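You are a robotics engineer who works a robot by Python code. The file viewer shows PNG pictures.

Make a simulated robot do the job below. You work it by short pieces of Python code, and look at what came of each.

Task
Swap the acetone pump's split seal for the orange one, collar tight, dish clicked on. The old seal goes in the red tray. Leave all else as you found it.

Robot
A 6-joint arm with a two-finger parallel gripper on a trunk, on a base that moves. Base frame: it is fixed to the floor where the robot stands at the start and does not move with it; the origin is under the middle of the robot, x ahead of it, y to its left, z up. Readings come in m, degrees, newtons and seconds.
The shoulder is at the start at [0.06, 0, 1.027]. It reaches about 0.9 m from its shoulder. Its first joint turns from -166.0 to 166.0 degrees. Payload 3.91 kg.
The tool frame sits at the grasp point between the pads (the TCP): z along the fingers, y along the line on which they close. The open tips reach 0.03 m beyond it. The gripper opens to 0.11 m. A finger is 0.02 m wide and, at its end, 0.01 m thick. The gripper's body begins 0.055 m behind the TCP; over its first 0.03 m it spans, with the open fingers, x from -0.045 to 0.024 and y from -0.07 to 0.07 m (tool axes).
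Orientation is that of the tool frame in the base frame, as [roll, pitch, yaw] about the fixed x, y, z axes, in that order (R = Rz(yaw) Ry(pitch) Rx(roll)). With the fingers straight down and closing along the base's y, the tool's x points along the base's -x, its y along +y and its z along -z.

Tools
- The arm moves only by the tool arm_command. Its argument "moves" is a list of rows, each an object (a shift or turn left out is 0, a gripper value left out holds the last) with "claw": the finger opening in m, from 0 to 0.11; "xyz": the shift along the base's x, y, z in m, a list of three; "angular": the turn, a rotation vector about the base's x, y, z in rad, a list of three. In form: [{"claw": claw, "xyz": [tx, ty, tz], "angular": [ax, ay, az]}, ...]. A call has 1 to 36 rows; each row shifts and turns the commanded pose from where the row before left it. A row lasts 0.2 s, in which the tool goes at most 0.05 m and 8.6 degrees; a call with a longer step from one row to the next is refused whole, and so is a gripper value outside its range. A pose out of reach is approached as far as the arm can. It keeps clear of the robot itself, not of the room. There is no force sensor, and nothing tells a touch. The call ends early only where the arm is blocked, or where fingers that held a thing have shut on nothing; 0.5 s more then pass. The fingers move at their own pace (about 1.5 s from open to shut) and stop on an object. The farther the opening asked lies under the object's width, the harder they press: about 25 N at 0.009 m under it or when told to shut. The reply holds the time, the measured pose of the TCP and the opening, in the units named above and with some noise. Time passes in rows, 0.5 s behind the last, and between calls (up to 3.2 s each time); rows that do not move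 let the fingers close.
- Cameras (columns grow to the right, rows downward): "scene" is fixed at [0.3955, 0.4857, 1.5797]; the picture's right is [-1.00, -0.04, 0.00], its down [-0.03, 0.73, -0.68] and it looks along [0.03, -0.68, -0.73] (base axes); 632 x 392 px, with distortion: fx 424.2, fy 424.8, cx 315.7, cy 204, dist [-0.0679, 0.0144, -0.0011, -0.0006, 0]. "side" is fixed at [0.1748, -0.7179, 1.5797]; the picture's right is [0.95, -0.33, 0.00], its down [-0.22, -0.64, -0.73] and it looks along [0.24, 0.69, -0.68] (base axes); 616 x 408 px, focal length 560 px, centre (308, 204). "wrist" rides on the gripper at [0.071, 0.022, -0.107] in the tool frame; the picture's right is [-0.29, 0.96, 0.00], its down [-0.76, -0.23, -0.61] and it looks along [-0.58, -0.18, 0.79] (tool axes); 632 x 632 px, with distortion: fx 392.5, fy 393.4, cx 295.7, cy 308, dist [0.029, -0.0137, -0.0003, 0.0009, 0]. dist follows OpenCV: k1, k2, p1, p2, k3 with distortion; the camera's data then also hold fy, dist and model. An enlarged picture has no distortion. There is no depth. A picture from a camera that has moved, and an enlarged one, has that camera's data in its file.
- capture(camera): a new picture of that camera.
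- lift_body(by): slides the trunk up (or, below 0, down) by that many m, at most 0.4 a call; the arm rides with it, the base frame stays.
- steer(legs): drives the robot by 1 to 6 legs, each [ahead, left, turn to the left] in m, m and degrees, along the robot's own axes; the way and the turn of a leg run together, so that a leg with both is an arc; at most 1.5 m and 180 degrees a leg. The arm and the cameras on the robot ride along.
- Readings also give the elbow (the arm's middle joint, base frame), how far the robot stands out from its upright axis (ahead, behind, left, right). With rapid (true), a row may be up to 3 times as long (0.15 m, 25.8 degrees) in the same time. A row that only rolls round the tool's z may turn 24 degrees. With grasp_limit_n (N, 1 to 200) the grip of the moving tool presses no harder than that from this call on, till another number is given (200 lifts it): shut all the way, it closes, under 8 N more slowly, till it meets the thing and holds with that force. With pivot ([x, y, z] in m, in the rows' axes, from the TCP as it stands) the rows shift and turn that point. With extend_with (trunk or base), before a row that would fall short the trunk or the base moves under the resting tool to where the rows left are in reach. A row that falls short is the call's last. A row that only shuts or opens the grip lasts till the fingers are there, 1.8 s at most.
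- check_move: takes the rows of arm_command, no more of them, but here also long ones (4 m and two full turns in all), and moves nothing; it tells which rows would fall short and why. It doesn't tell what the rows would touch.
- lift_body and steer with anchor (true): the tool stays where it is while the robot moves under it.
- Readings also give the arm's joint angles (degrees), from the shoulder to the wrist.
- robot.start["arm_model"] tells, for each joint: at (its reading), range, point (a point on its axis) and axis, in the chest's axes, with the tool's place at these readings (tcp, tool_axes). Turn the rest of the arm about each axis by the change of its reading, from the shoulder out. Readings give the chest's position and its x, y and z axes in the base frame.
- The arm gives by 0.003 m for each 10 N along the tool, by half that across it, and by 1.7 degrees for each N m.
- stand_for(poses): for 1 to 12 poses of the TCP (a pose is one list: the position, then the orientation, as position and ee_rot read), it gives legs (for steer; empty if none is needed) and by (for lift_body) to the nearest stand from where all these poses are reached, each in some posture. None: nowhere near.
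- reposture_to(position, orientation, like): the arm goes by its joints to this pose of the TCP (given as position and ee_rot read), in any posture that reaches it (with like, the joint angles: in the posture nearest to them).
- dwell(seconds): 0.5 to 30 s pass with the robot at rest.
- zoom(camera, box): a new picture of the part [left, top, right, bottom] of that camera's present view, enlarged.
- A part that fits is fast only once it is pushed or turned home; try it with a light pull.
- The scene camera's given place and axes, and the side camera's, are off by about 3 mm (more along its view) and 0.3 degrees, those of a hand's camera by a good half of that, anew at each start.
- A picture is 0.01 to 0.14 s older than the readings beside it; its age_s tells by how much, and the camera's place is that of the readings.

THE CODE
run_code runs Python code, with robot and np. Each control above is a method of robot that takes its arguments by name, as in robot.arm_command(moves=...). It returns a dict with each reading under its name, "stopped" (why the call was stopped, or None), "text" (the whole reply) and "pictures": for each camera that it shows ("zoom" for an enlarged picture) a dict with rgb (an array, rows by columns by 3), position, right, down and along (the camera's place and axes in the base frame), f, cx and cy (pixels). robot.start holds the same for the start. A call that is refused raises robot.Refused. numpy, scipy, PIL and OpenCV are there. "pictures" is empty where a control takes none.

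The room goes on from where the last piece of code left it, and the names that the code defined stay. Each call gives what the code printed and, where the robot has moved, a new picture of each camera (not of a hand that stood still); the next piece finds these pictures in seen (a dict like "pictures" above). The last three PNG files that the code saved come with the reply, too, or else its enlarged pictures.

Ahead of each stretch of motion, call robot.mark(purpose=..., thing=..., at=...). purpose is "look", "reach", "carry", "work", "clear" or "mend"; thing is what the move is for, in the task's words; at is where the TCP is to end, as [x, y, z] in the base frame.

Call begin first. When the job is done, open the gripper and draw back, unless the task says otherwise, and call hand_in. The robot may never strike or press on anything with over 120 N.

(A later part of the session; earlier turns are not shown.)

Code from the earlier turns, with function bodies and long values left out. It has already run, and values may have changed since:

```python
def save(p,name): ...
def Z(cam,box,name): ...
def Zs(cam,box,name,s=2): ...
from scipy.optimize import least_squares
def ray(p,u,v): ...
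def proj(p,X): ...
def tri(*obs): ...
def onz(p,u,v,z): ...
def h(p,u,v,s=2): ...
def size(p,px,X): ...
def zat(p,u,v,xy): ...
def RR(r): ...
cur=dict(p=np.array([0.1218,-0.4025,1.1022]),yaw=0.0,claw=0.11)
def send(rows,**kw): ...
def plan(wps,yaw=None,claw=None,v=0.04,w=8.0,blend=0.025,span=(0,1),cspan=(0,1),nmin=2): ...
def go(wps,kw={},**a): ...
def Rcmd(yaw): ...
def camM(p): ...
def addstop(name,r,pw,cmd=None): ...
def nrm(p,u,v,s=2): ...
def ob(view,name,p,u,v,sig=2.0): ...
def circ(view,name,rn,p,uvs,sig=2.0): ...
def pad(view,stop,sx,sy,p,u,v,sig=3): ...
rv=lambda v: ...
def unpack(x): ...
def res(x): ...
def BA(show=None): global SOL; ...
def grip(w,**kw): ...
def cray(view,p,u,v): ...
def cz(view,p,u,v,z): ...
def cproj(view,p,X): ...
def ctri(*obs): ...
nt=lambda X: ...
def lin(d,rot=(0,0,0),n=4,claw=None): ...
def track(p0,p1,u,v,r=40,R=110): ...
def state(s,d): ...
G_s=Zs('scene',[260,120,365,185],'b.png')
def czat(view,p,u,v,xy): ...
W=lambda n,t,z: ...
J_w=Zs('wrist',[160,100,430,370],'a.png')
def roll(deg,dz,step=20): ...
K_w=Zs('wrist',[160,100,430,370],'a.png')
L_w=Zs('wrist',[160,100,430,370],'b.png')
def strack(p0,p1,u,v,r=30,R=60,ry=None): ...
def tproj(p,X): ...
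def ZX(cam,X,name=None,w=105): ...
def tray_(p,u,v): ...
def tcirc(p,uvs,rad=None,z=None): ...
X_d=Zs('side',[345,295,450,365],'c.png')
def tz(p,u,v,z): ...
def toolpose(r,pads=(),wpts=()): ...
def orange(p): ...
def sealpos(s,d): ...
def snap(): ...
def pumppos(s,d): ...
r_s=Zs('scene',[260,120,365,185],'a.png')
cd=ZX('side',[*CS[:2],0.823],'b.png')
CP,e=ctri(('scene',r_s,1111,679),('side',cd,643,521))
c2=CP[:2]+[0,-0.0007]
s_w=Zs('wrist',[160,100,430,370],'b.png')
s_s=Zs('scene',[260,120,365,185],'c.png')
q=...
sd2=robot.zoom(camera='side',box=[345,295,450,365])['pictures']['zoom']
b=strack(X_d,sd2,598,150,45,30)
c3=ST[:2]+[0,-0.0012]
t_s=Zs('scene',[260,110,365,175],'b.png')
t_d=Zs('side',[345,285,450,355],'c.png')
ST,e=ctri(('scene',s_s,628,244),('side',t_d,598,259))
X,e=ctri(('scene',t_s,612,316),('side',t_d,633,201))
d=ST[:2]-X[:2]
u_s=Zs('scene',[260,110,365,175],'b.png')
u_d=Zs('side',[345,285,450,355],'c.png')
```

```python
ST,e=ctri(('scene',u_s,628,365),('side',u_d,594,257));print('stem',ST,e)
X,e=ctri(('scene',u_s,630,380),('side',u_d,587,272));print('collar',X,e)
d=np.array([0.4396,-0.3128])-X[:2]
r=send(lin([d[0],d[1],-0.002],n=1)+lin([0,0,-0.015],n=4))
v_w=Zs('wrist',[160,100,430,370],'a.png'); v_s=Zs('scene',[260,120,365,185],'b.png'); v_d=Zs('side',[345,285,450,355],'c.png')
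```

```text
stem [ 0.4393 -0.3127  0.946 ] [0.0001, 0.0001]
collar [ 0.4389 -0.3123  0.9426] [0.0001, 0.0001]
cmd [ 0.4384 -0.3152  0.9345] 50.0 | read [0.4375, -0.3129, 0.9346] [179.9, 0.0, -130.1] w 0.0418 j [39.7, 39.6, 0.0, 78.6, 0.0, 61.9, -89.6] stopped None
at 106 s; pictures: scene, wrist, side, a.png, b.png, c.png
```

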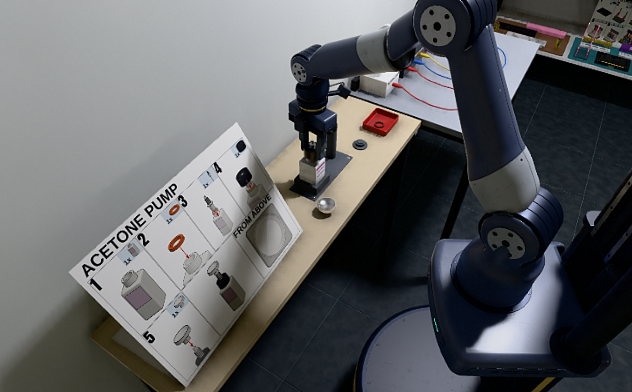

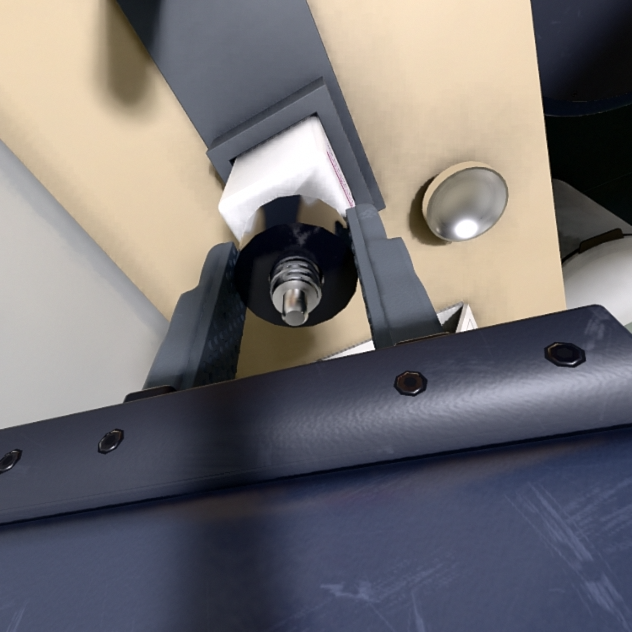

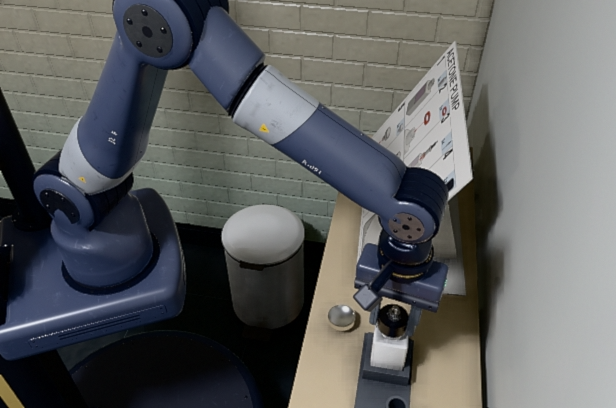

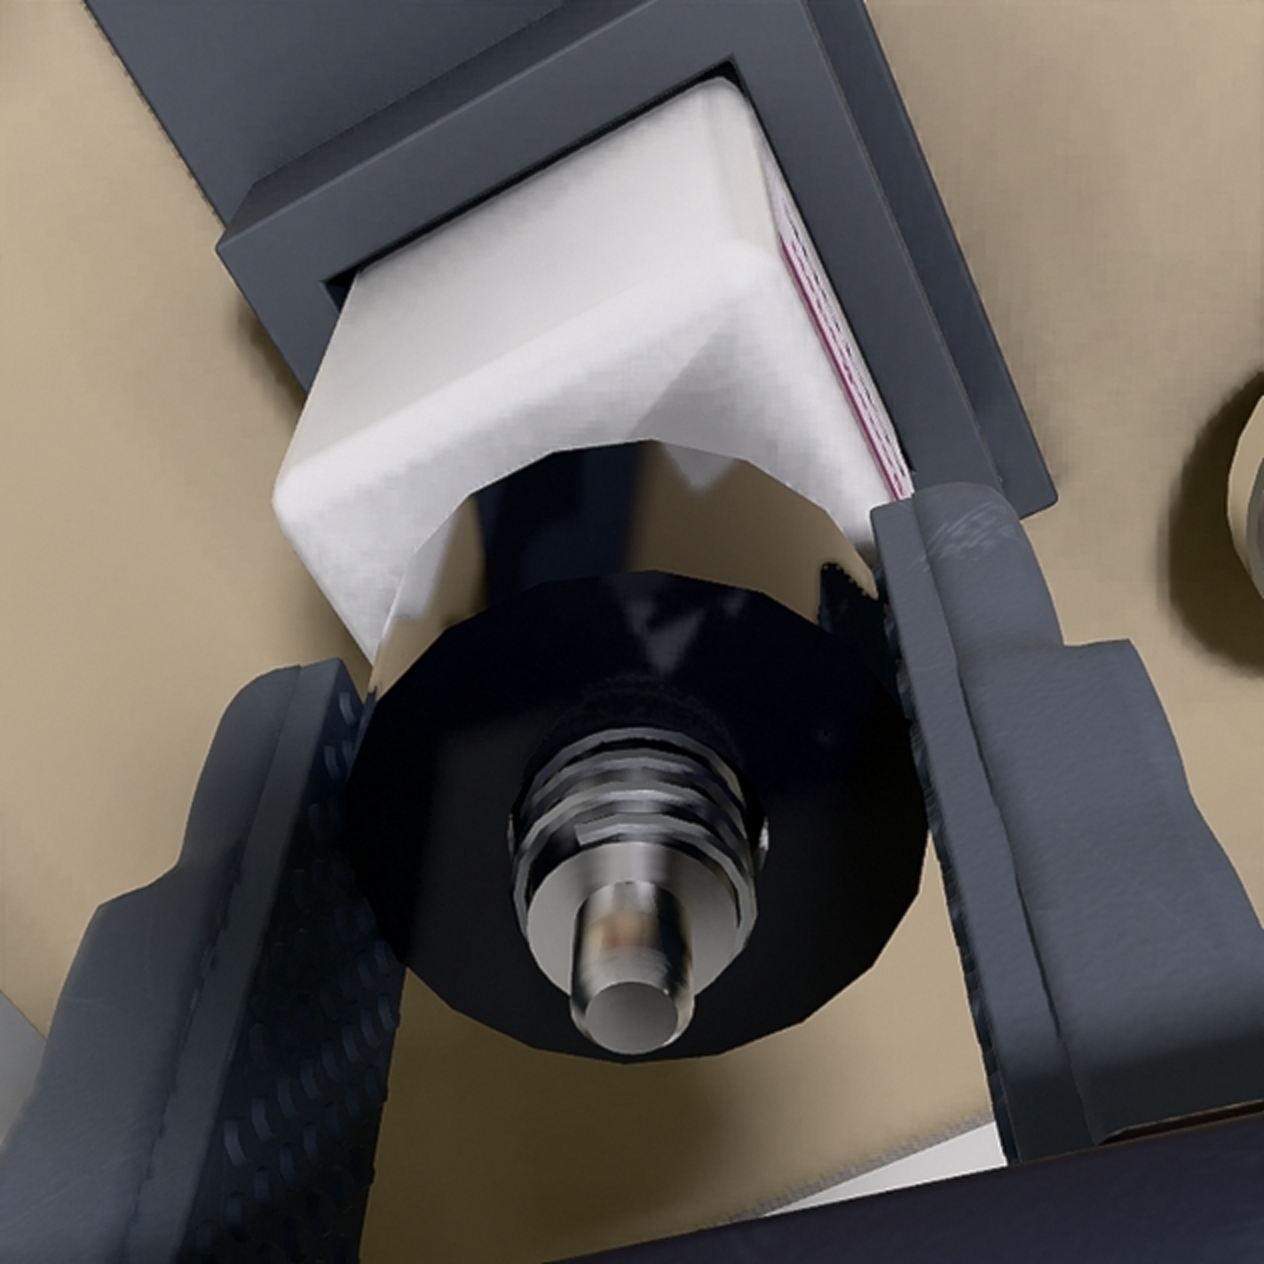

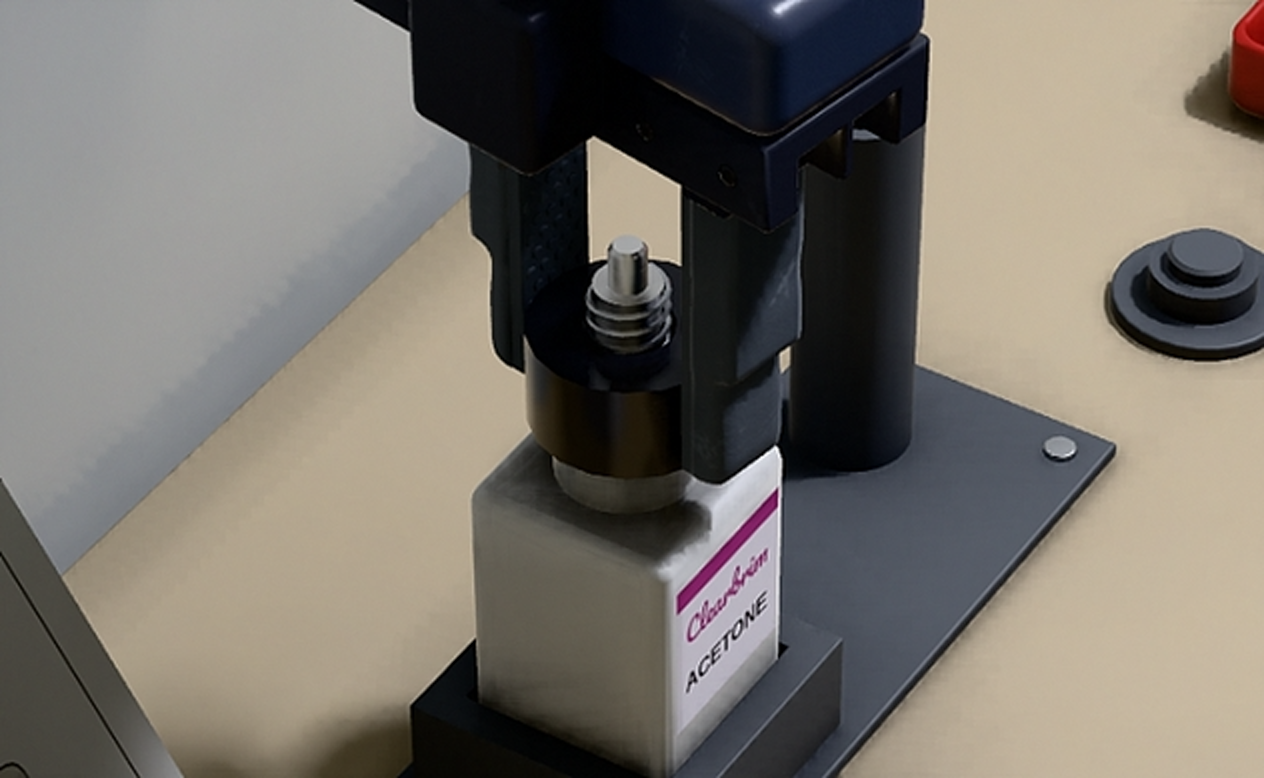

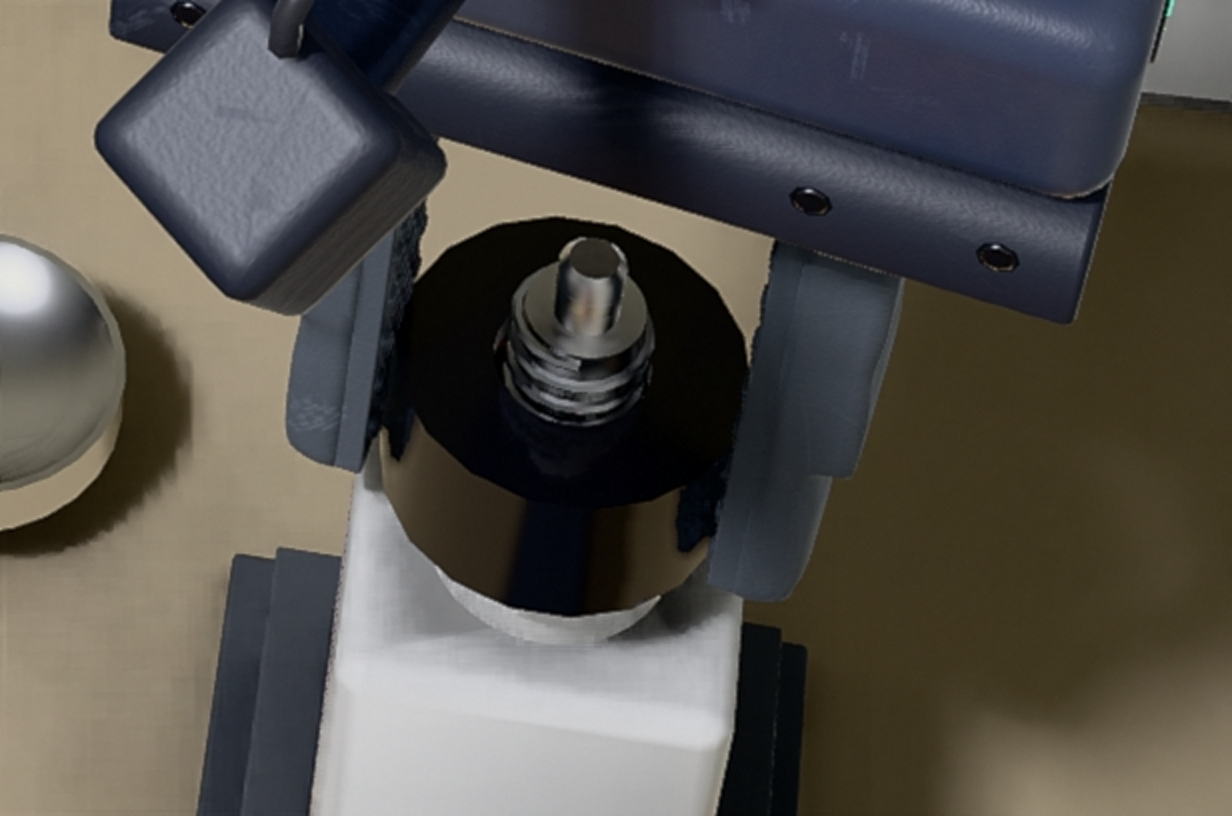

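```python
q,e=tcirc(v_w,[(652,569),(763,592),(917,892),(872,966),(802,1021),(718,1055),(626,1064),(532,1048),(452,1010),(375,700),(444,628),(541,583),(344,786)],rad=0.0215);print(q,e)
off=np.array([q[0],q[1],0])*1e-3
AX=np.array([0.4397,-0.3137])
def rollc(deg,dz,off,step=20):
    rows=roll(deg,dz,step); y=cur['yaw']; p=cur['p'][:2].copy(); e0=p-(AX-(Rcmd(y)@off)[:2])
    for i,w in enumerate(rows):
        y+=np.degrees(w['angular'][2]); t=AX-(Rcmd(y)@off)[:2]+e0*max(0,1-(i+1)/4); w['xyz'][:2]=(t-p).tolist(); p=t
    return rows
r=send(rollc(76,-0.0045,off)+lin([0,0,-0.0035],n=2))
w_w=Zs('wrist',[160,100,430,370],'a.png')
robot.mark(purpose='work',thing='collar',at=[*AX,0.9235])
r=send(rollc(-324,-0.003,off))
x_w=Zs('wrist',[160,100,430,370],'b.png'); x_s=Zs('scene',[260,120,365,185],'c.png'); print(strack(G_s,x_s,725,640))
```

```text
[-1.06 -0.06  8.95] 0.08
cmd [ 0.4403 -0.3146  0.9265] 126.0 | read [0.4411, -0.3141, 0.929] [180.0, 0.0, -53.9] w 0.0418 j [39.5, 40.4, 0.0, 78.5, 0.0, 61.0, -165.5] stopped None
cmd [ 0.4407 -0.3141  0.9235] -198.0 | read [0.4412, -0.3119, 0.9264] [179.7, -0.1, -17.9] w 0.0418 j [39.3, 40.6, 0.0, 78.8, -0.3, 60.4, 158.8] stopped None
[-0.9  0. ]
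at 112 s; pictures: scene, wrist, side, a.png, b.png, c.png
```

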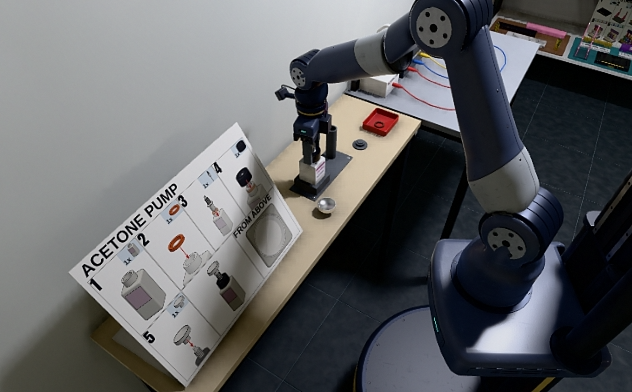

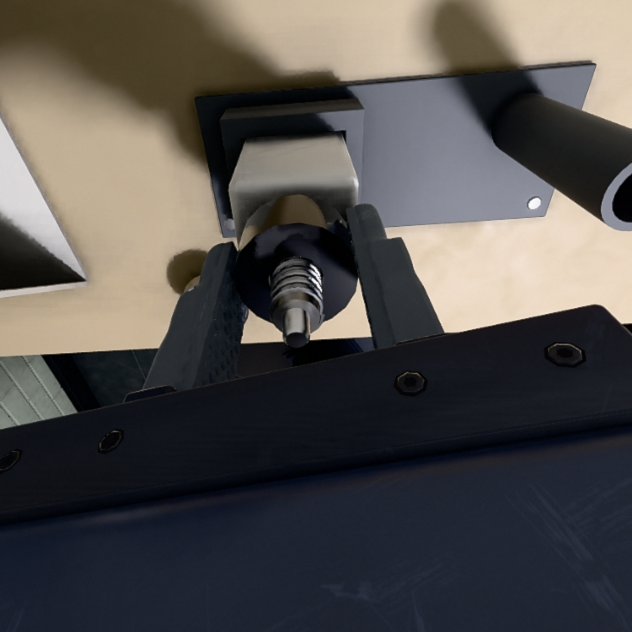

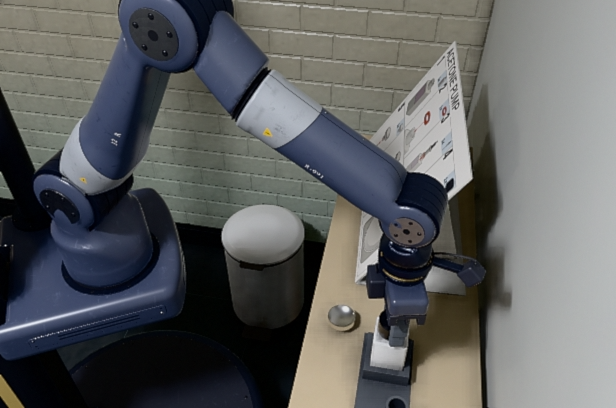

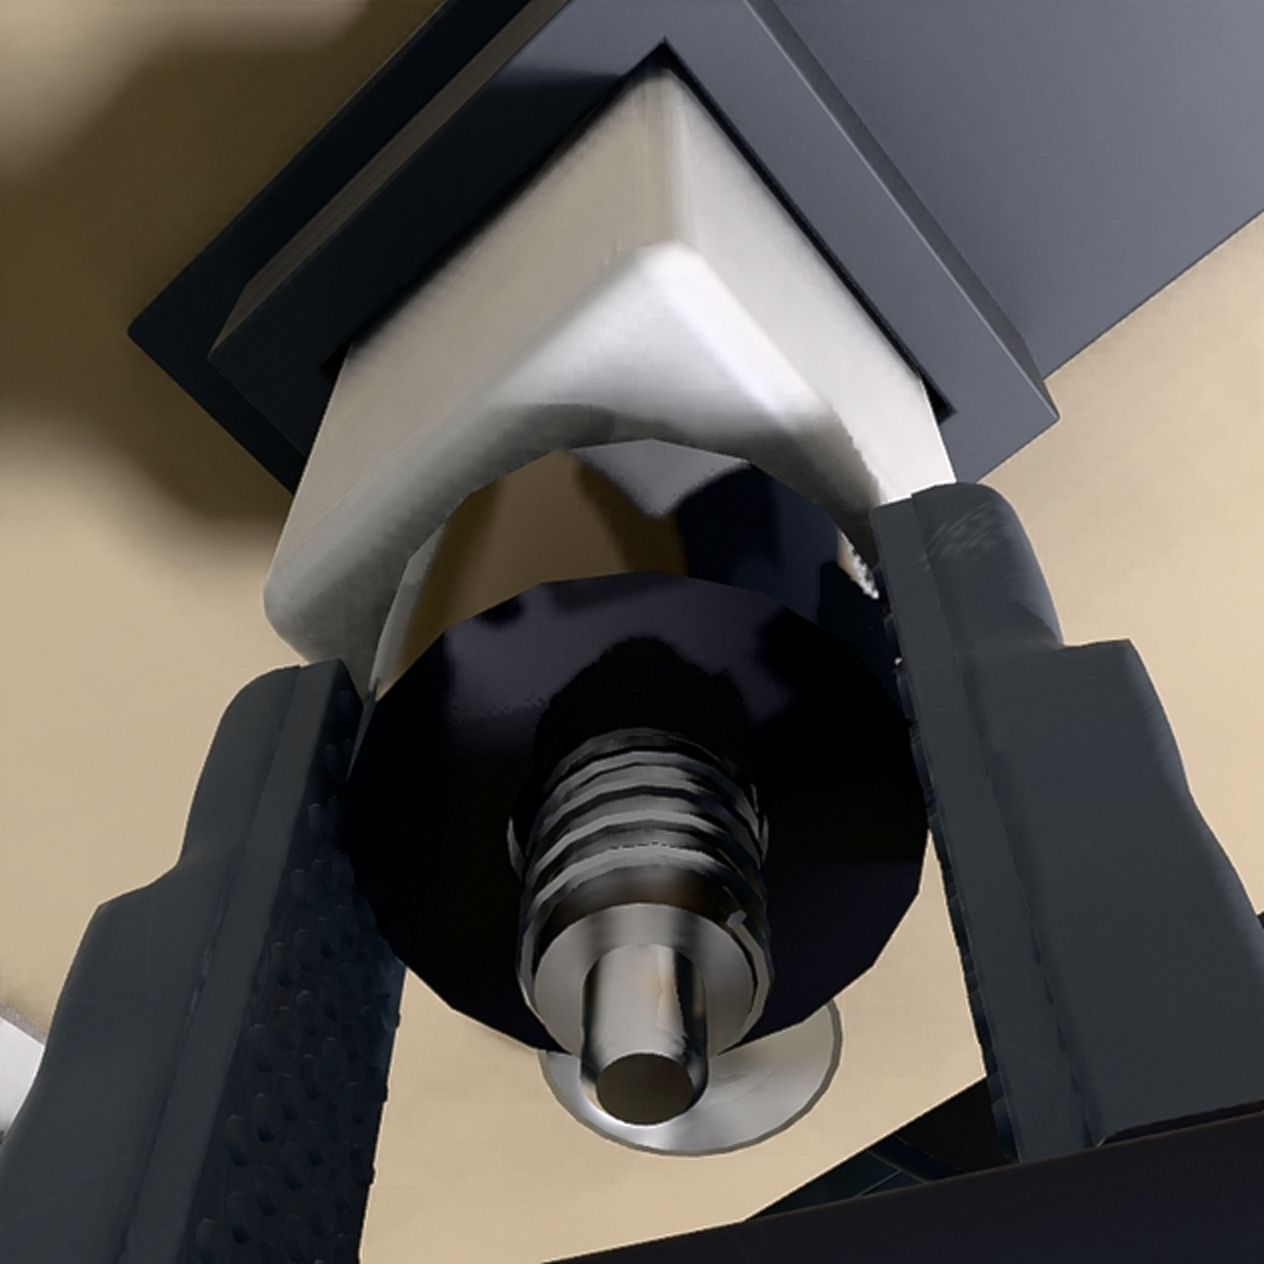

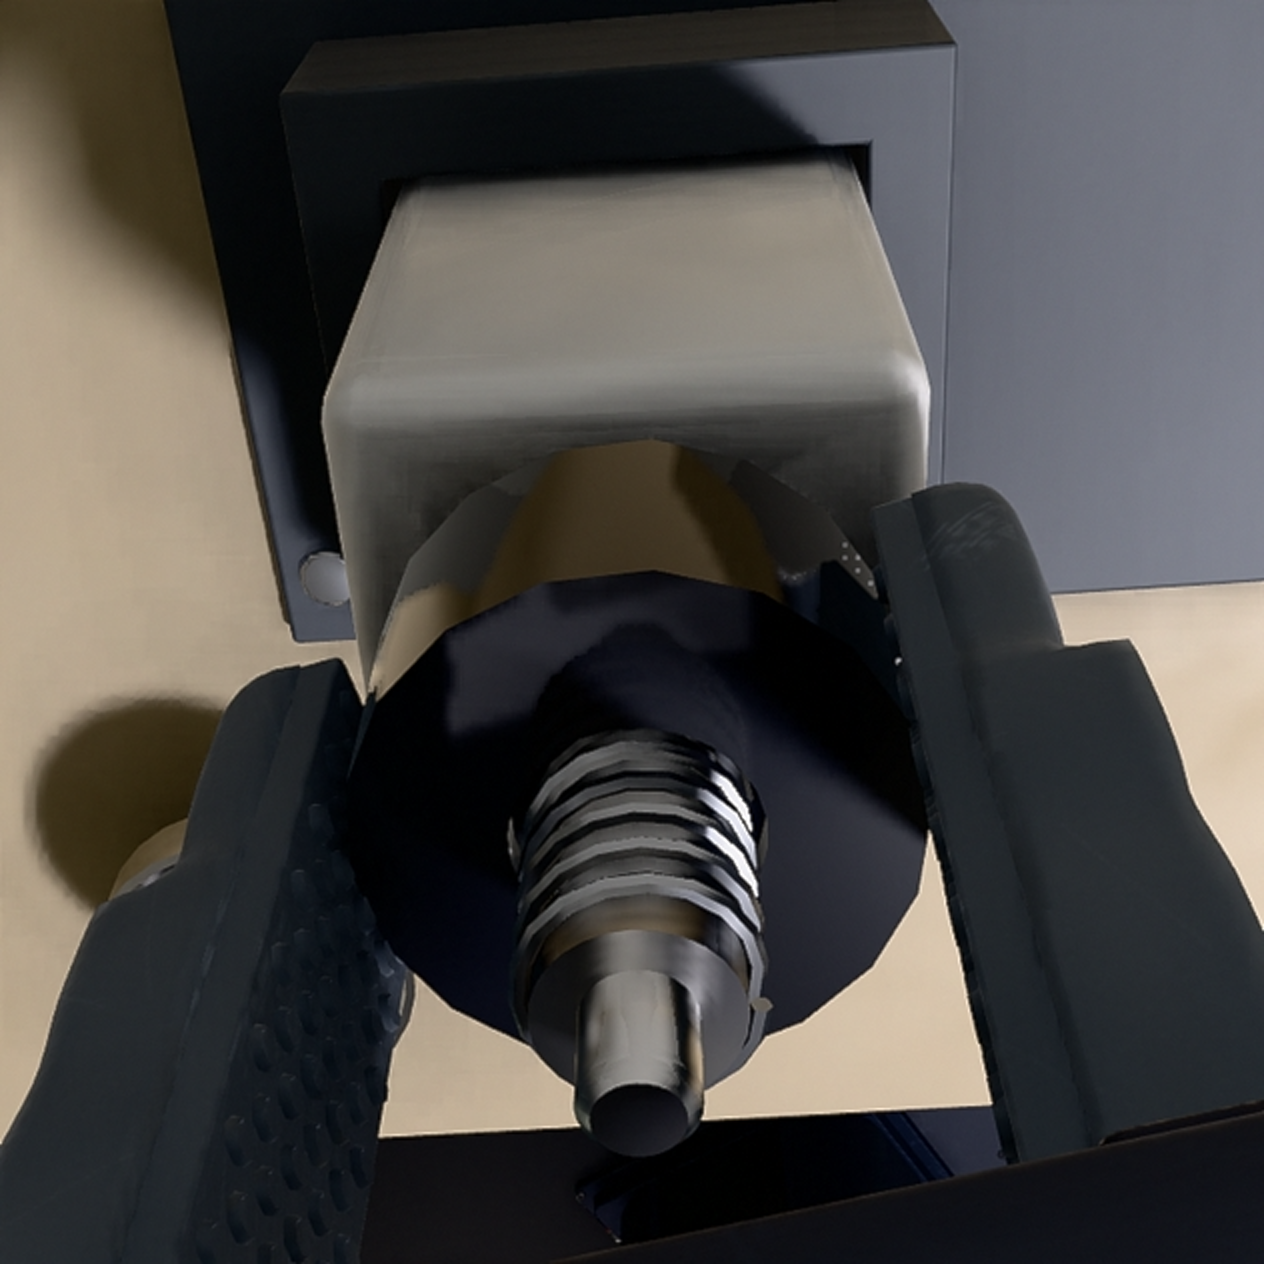

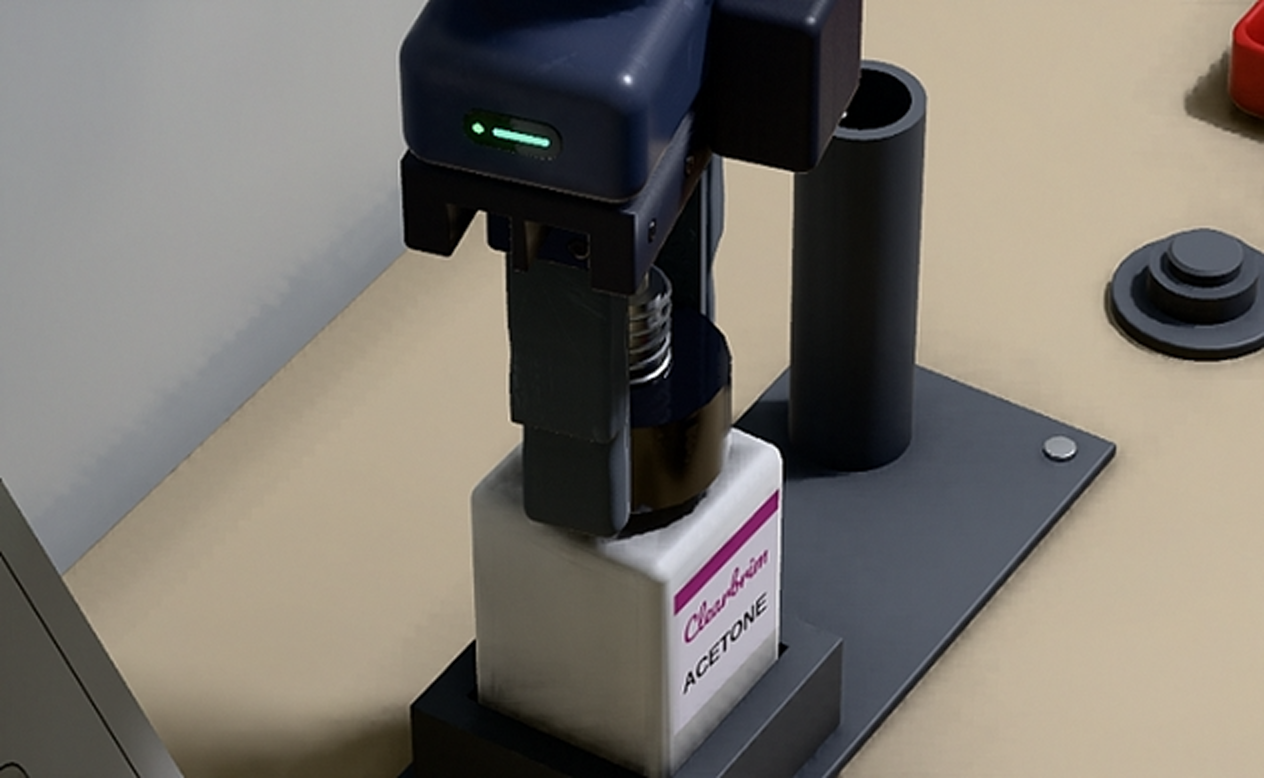

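```python
r=send([dict(xyz=[0,0,0.001]),dict(claw=0.056)]+rollc(320,0,np.zeros(3),23))
r=grip(0.0)
y_w=Zs('wrist',[160,100,430,370],'a.png')
r=send(roll(-320,-0.003))
z_w=Zs('wrist',[160,100,430,370],'b.png'); z_s=Zs('scene',[260,120,365,185],'c.png'); print(strack(G_s,z_s,725,640))
```

```text
cmd [ 0.4397 -0.3137  0.9245] 122.0 | read [0.4392, -0.3125, 0.9249] [-179.8, 0.1, -58.0] w 0.0558 j [39.6, 40.6, 0.0, 79.2, 0.2, 60.1, -161.6] stopped None
cmd [ 0.4397 -0.3137  0.9245] 122.0 | read [0.4405, -0.3117, 0.9233] [180.0, -0.1, -58.1] w 0.0424 j [39.4, 40.6, 0.0, 79.2, 0.0, 60.1, -161.3] stopped None
cmd [ 0.4397 -0.3137  0.9215] -198.0 | read [0.4393, -0.3119, 0.9208] [-179.7, 0.1, -18.3] w 0.0424 j [39.5, 41.0, 0.0, 79.1, 0.1, 60.0, 158.7] stopped None
[-1.7 -0. ]
at 121 s; pictures: scene, wrist, side, a.png, b.png, c.png
```

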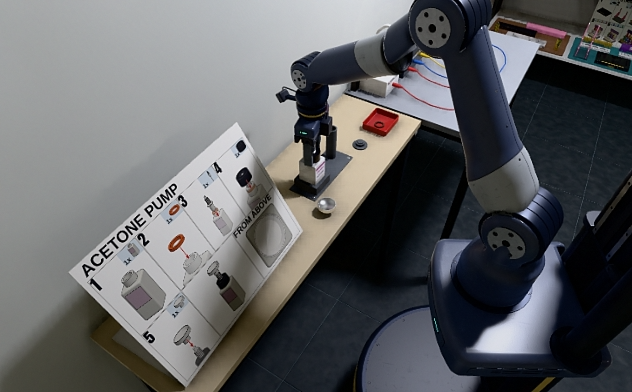

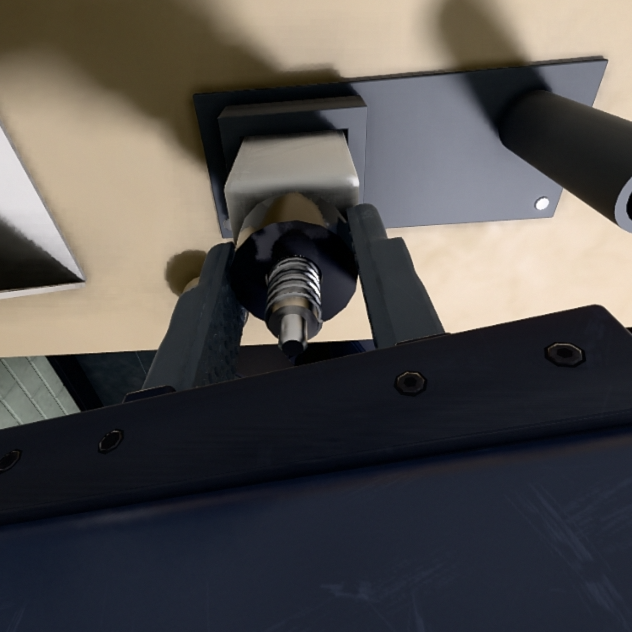

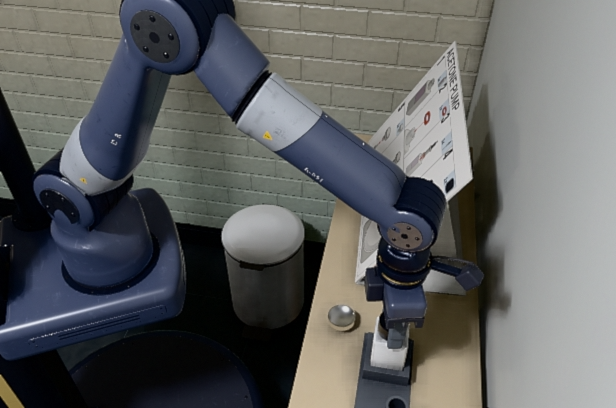

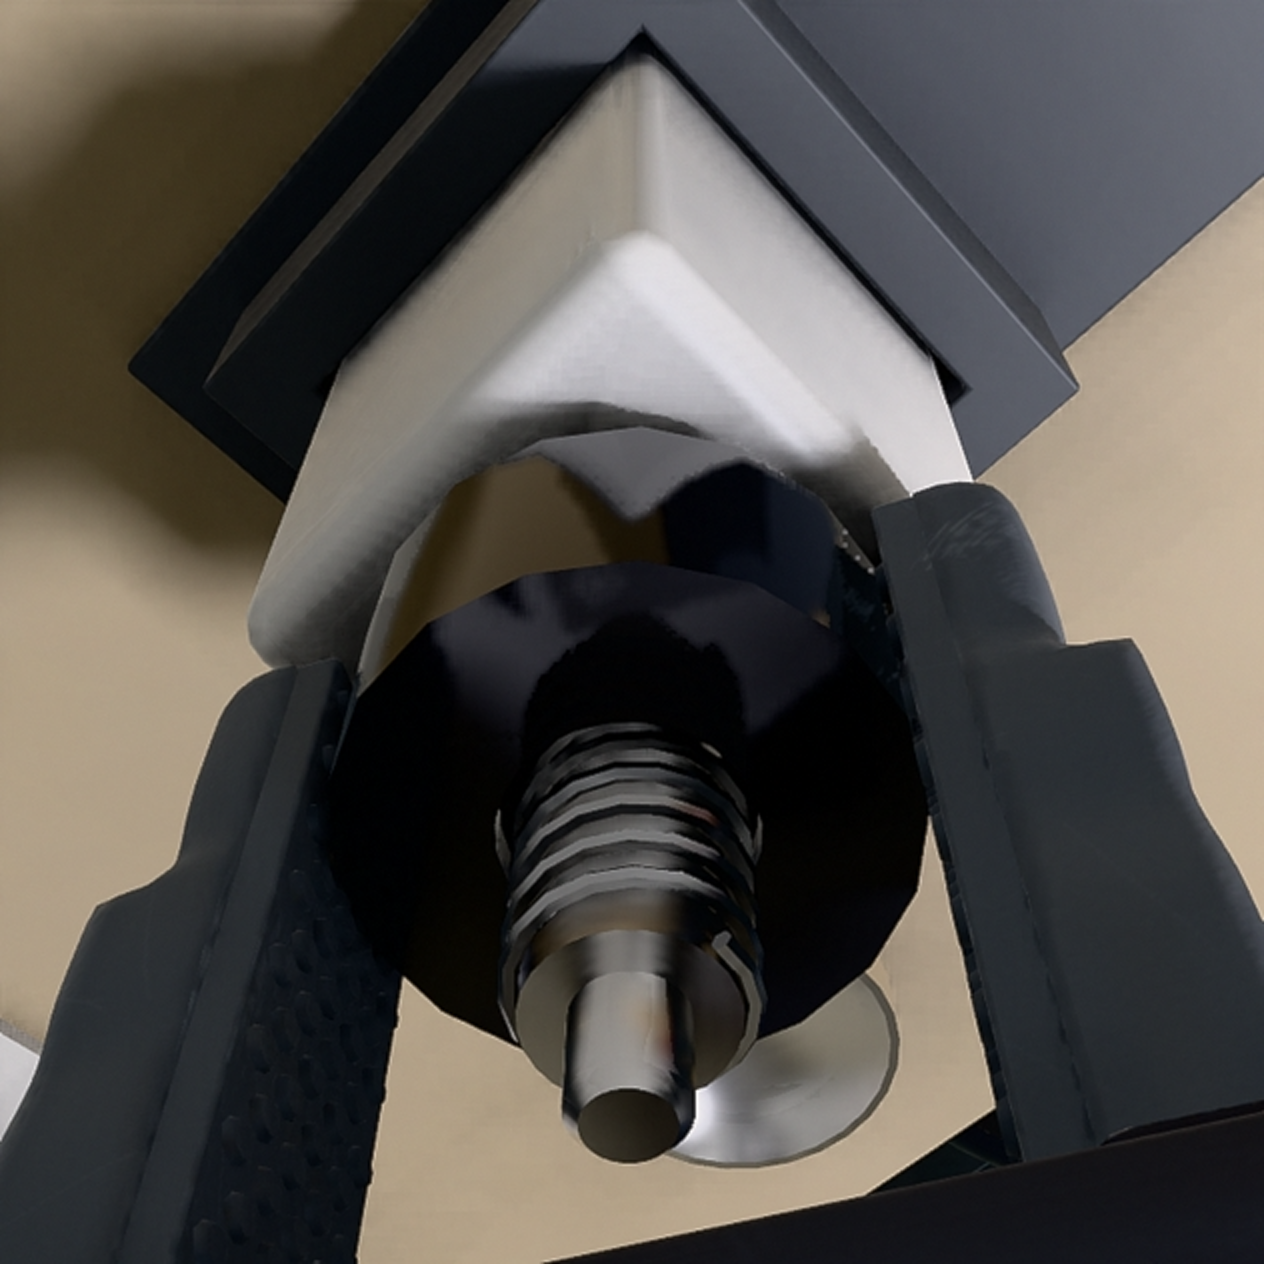

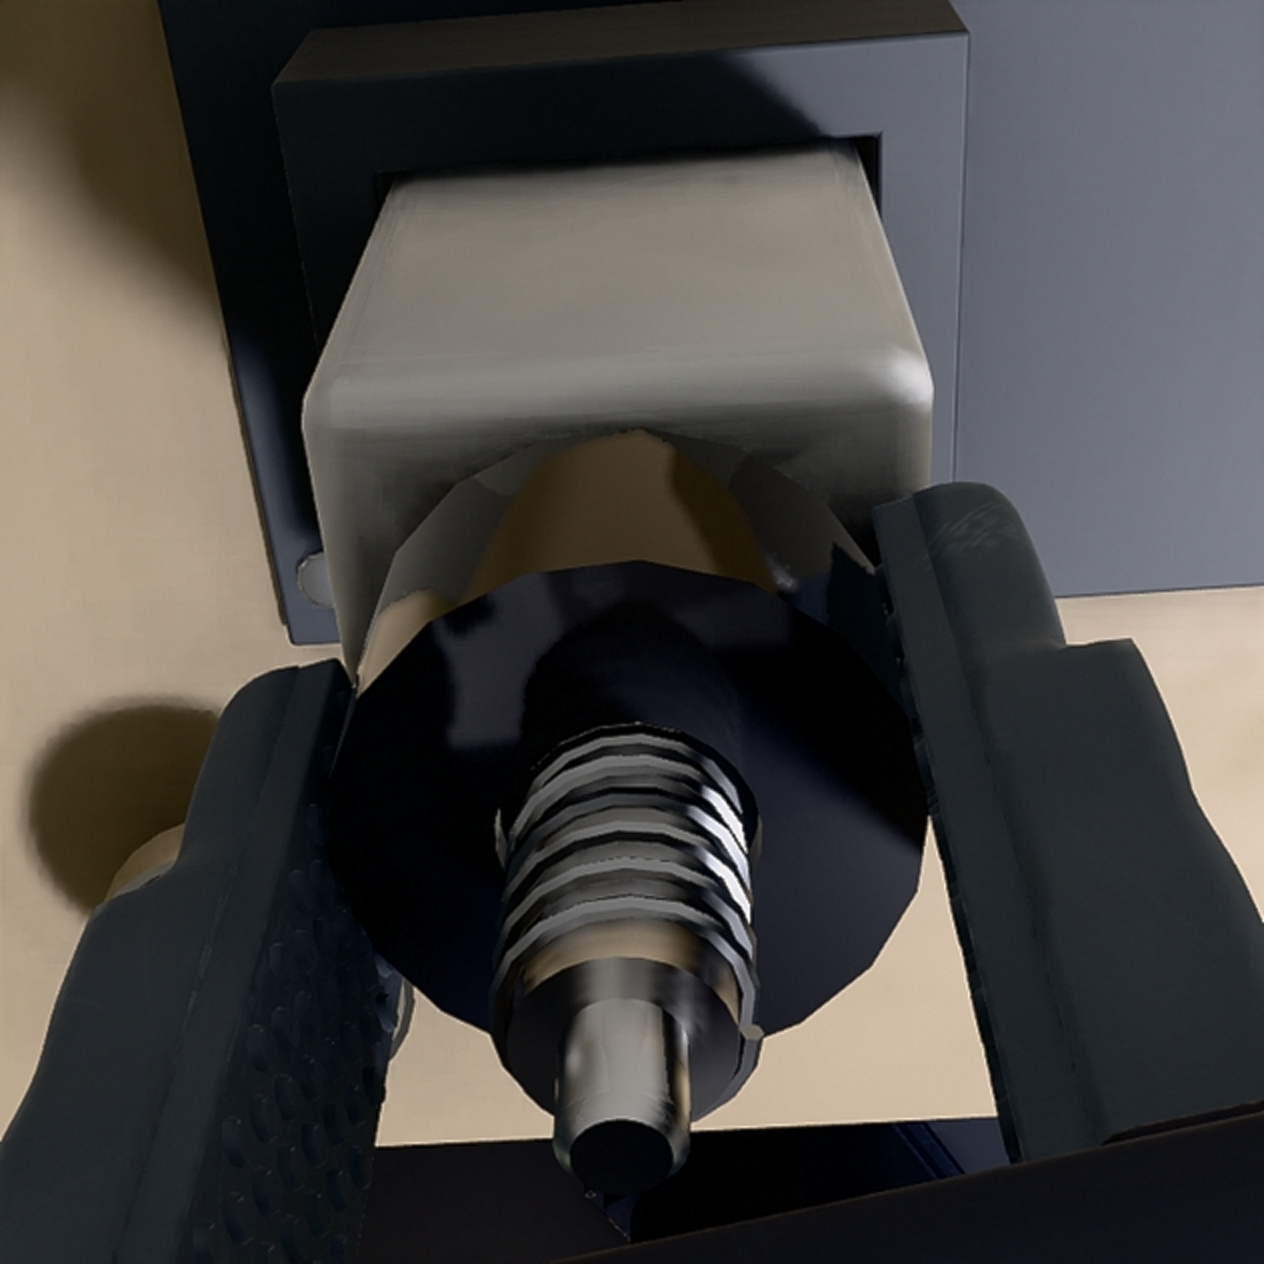

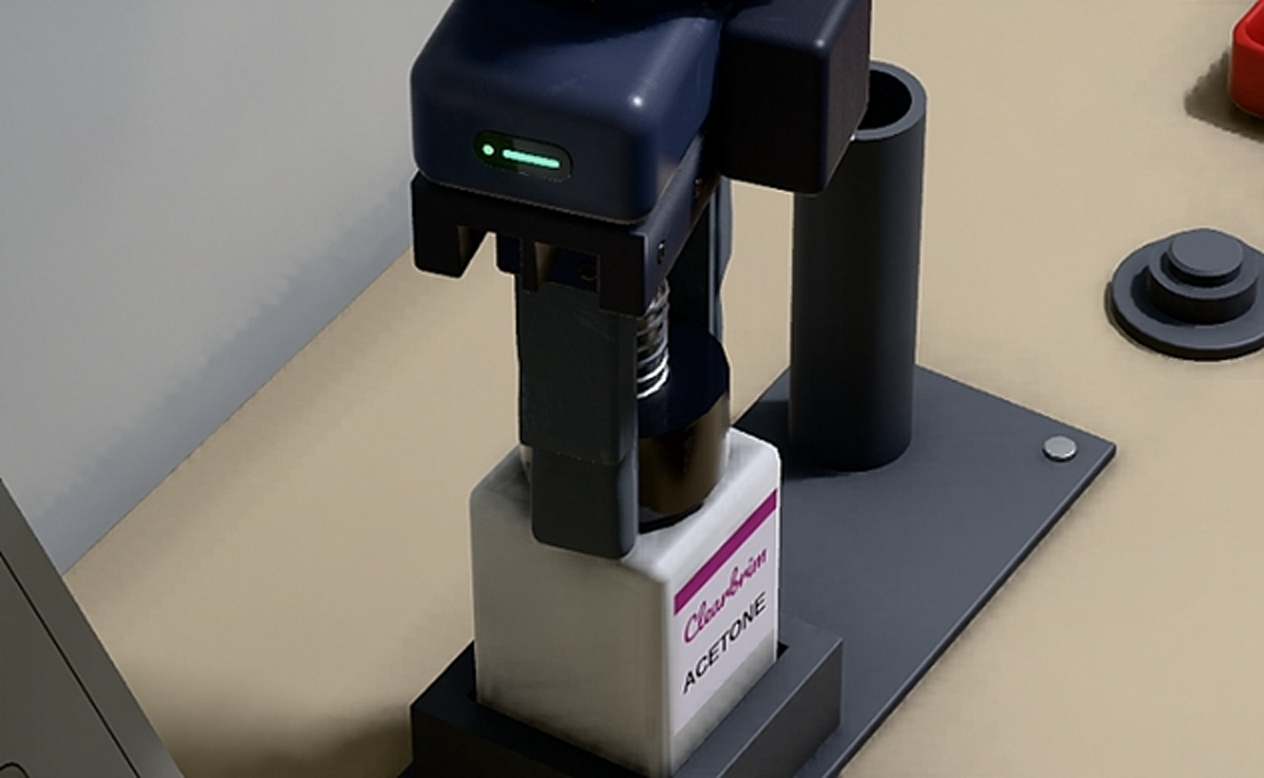

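```python
from scipy.ndimage import map_coordinates, gaussian_filter
def phase(p,z=0.008):
    g=np.log(20+gaussian_filter(p['rgb'].astype(float).mean(2),0.7))
    th=np.radians(np.r_[np.arange(-60,70,0.5)]); rr=np.linspace(0.0185,0.0245,121)
    X=np.stack([np.outer(np.cos(th),rr),np.outer(np.sin(th),rr),np.full((len(th),len(rr)),z)],-1).reshape(-1,3)
    uv=(tproj(p,X)+.5)/2-.5; I=map_coordinates(g,[uv[:,1],uv[:,0]],order=3).reshape(len(th),-1)
    G=np.gradient(I,axis=1); e=rr[G.argmax(1)]
    A=np.c_[np.ones_like(th),np.cos(th),np.sin(th),np.cos(18*th),np.sin(18*th)]
    c=least_squares(lambda c:(A@c-e)*1e3,[.0215,0,0,0,0],loss='cauchy',f_scale=0.1,x_scale=1e-3).x
    return round(float(np.degrees(np.arctan2(c[4],c[3]))/18),2),round(float(np.hypot(c[3],c[4])*1e3),2)
print([phase(p) for p in (J_w,K_w,L_w,w_w,x_w,y_w,z_w)])
r=send([dict(claw=0.056)]+roll(160,0.0015,23))
r=grip(0.0)
def wz(): return robot.zoom(camera='wrist',box=[160,100,430,370])['pictures']['zoom']
aa_w=Zs('wrist',[160,100,430,370],'a.png'); ph0=phase(aa_w); print(ph0)
r=send(roll(-47,-0.0004,12))
ab_w=Zs('wrist',[160,100,430,370],'b.png'); print(phase(ab_w))
```

```text
[(-0.23, 0.11), (-0.15, 0.13), (-0.82, 0.14), (-0.17, 0.12), (0.23, 0.11), (-2.22, 0.14), (-1.91, 0.13)]
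cmd [ 0.4397 -0.3137  0.923 ] -38.0 | read [0.4406, -0.3116, 0.9216] [-179.9, -0.3, 142.0] w 0.0563 j [39.4, 40.8, 0.0, 79.2, -0.1, 60.0, -1.2] stopped None
cmd [ 0.4397 -0.3137  0.923 ] -38.0 | read [0.4402, -0.3117, 0.9219] [-179.9, -0.1, 142.1] w 0.0408 j [39.4, 40.7, 0.0, 79.3, -0.1, 60.0, -1.4] stopped None
(-0.7, 0.12)
cmd [ 0.4397 -0.3137  0.9226] -85.0 | read [0.4391, -0.3123, 0.9208] [179.8, -0.2, 94.8] w 0.0408 j [39.7, 40.8, 0.0, 79.3, 0.4, 59.8, 45.3] stopped None
(-0.83, 0.11)
at 126 s; pictures: scene, wrist, side, a.png, b.png
```

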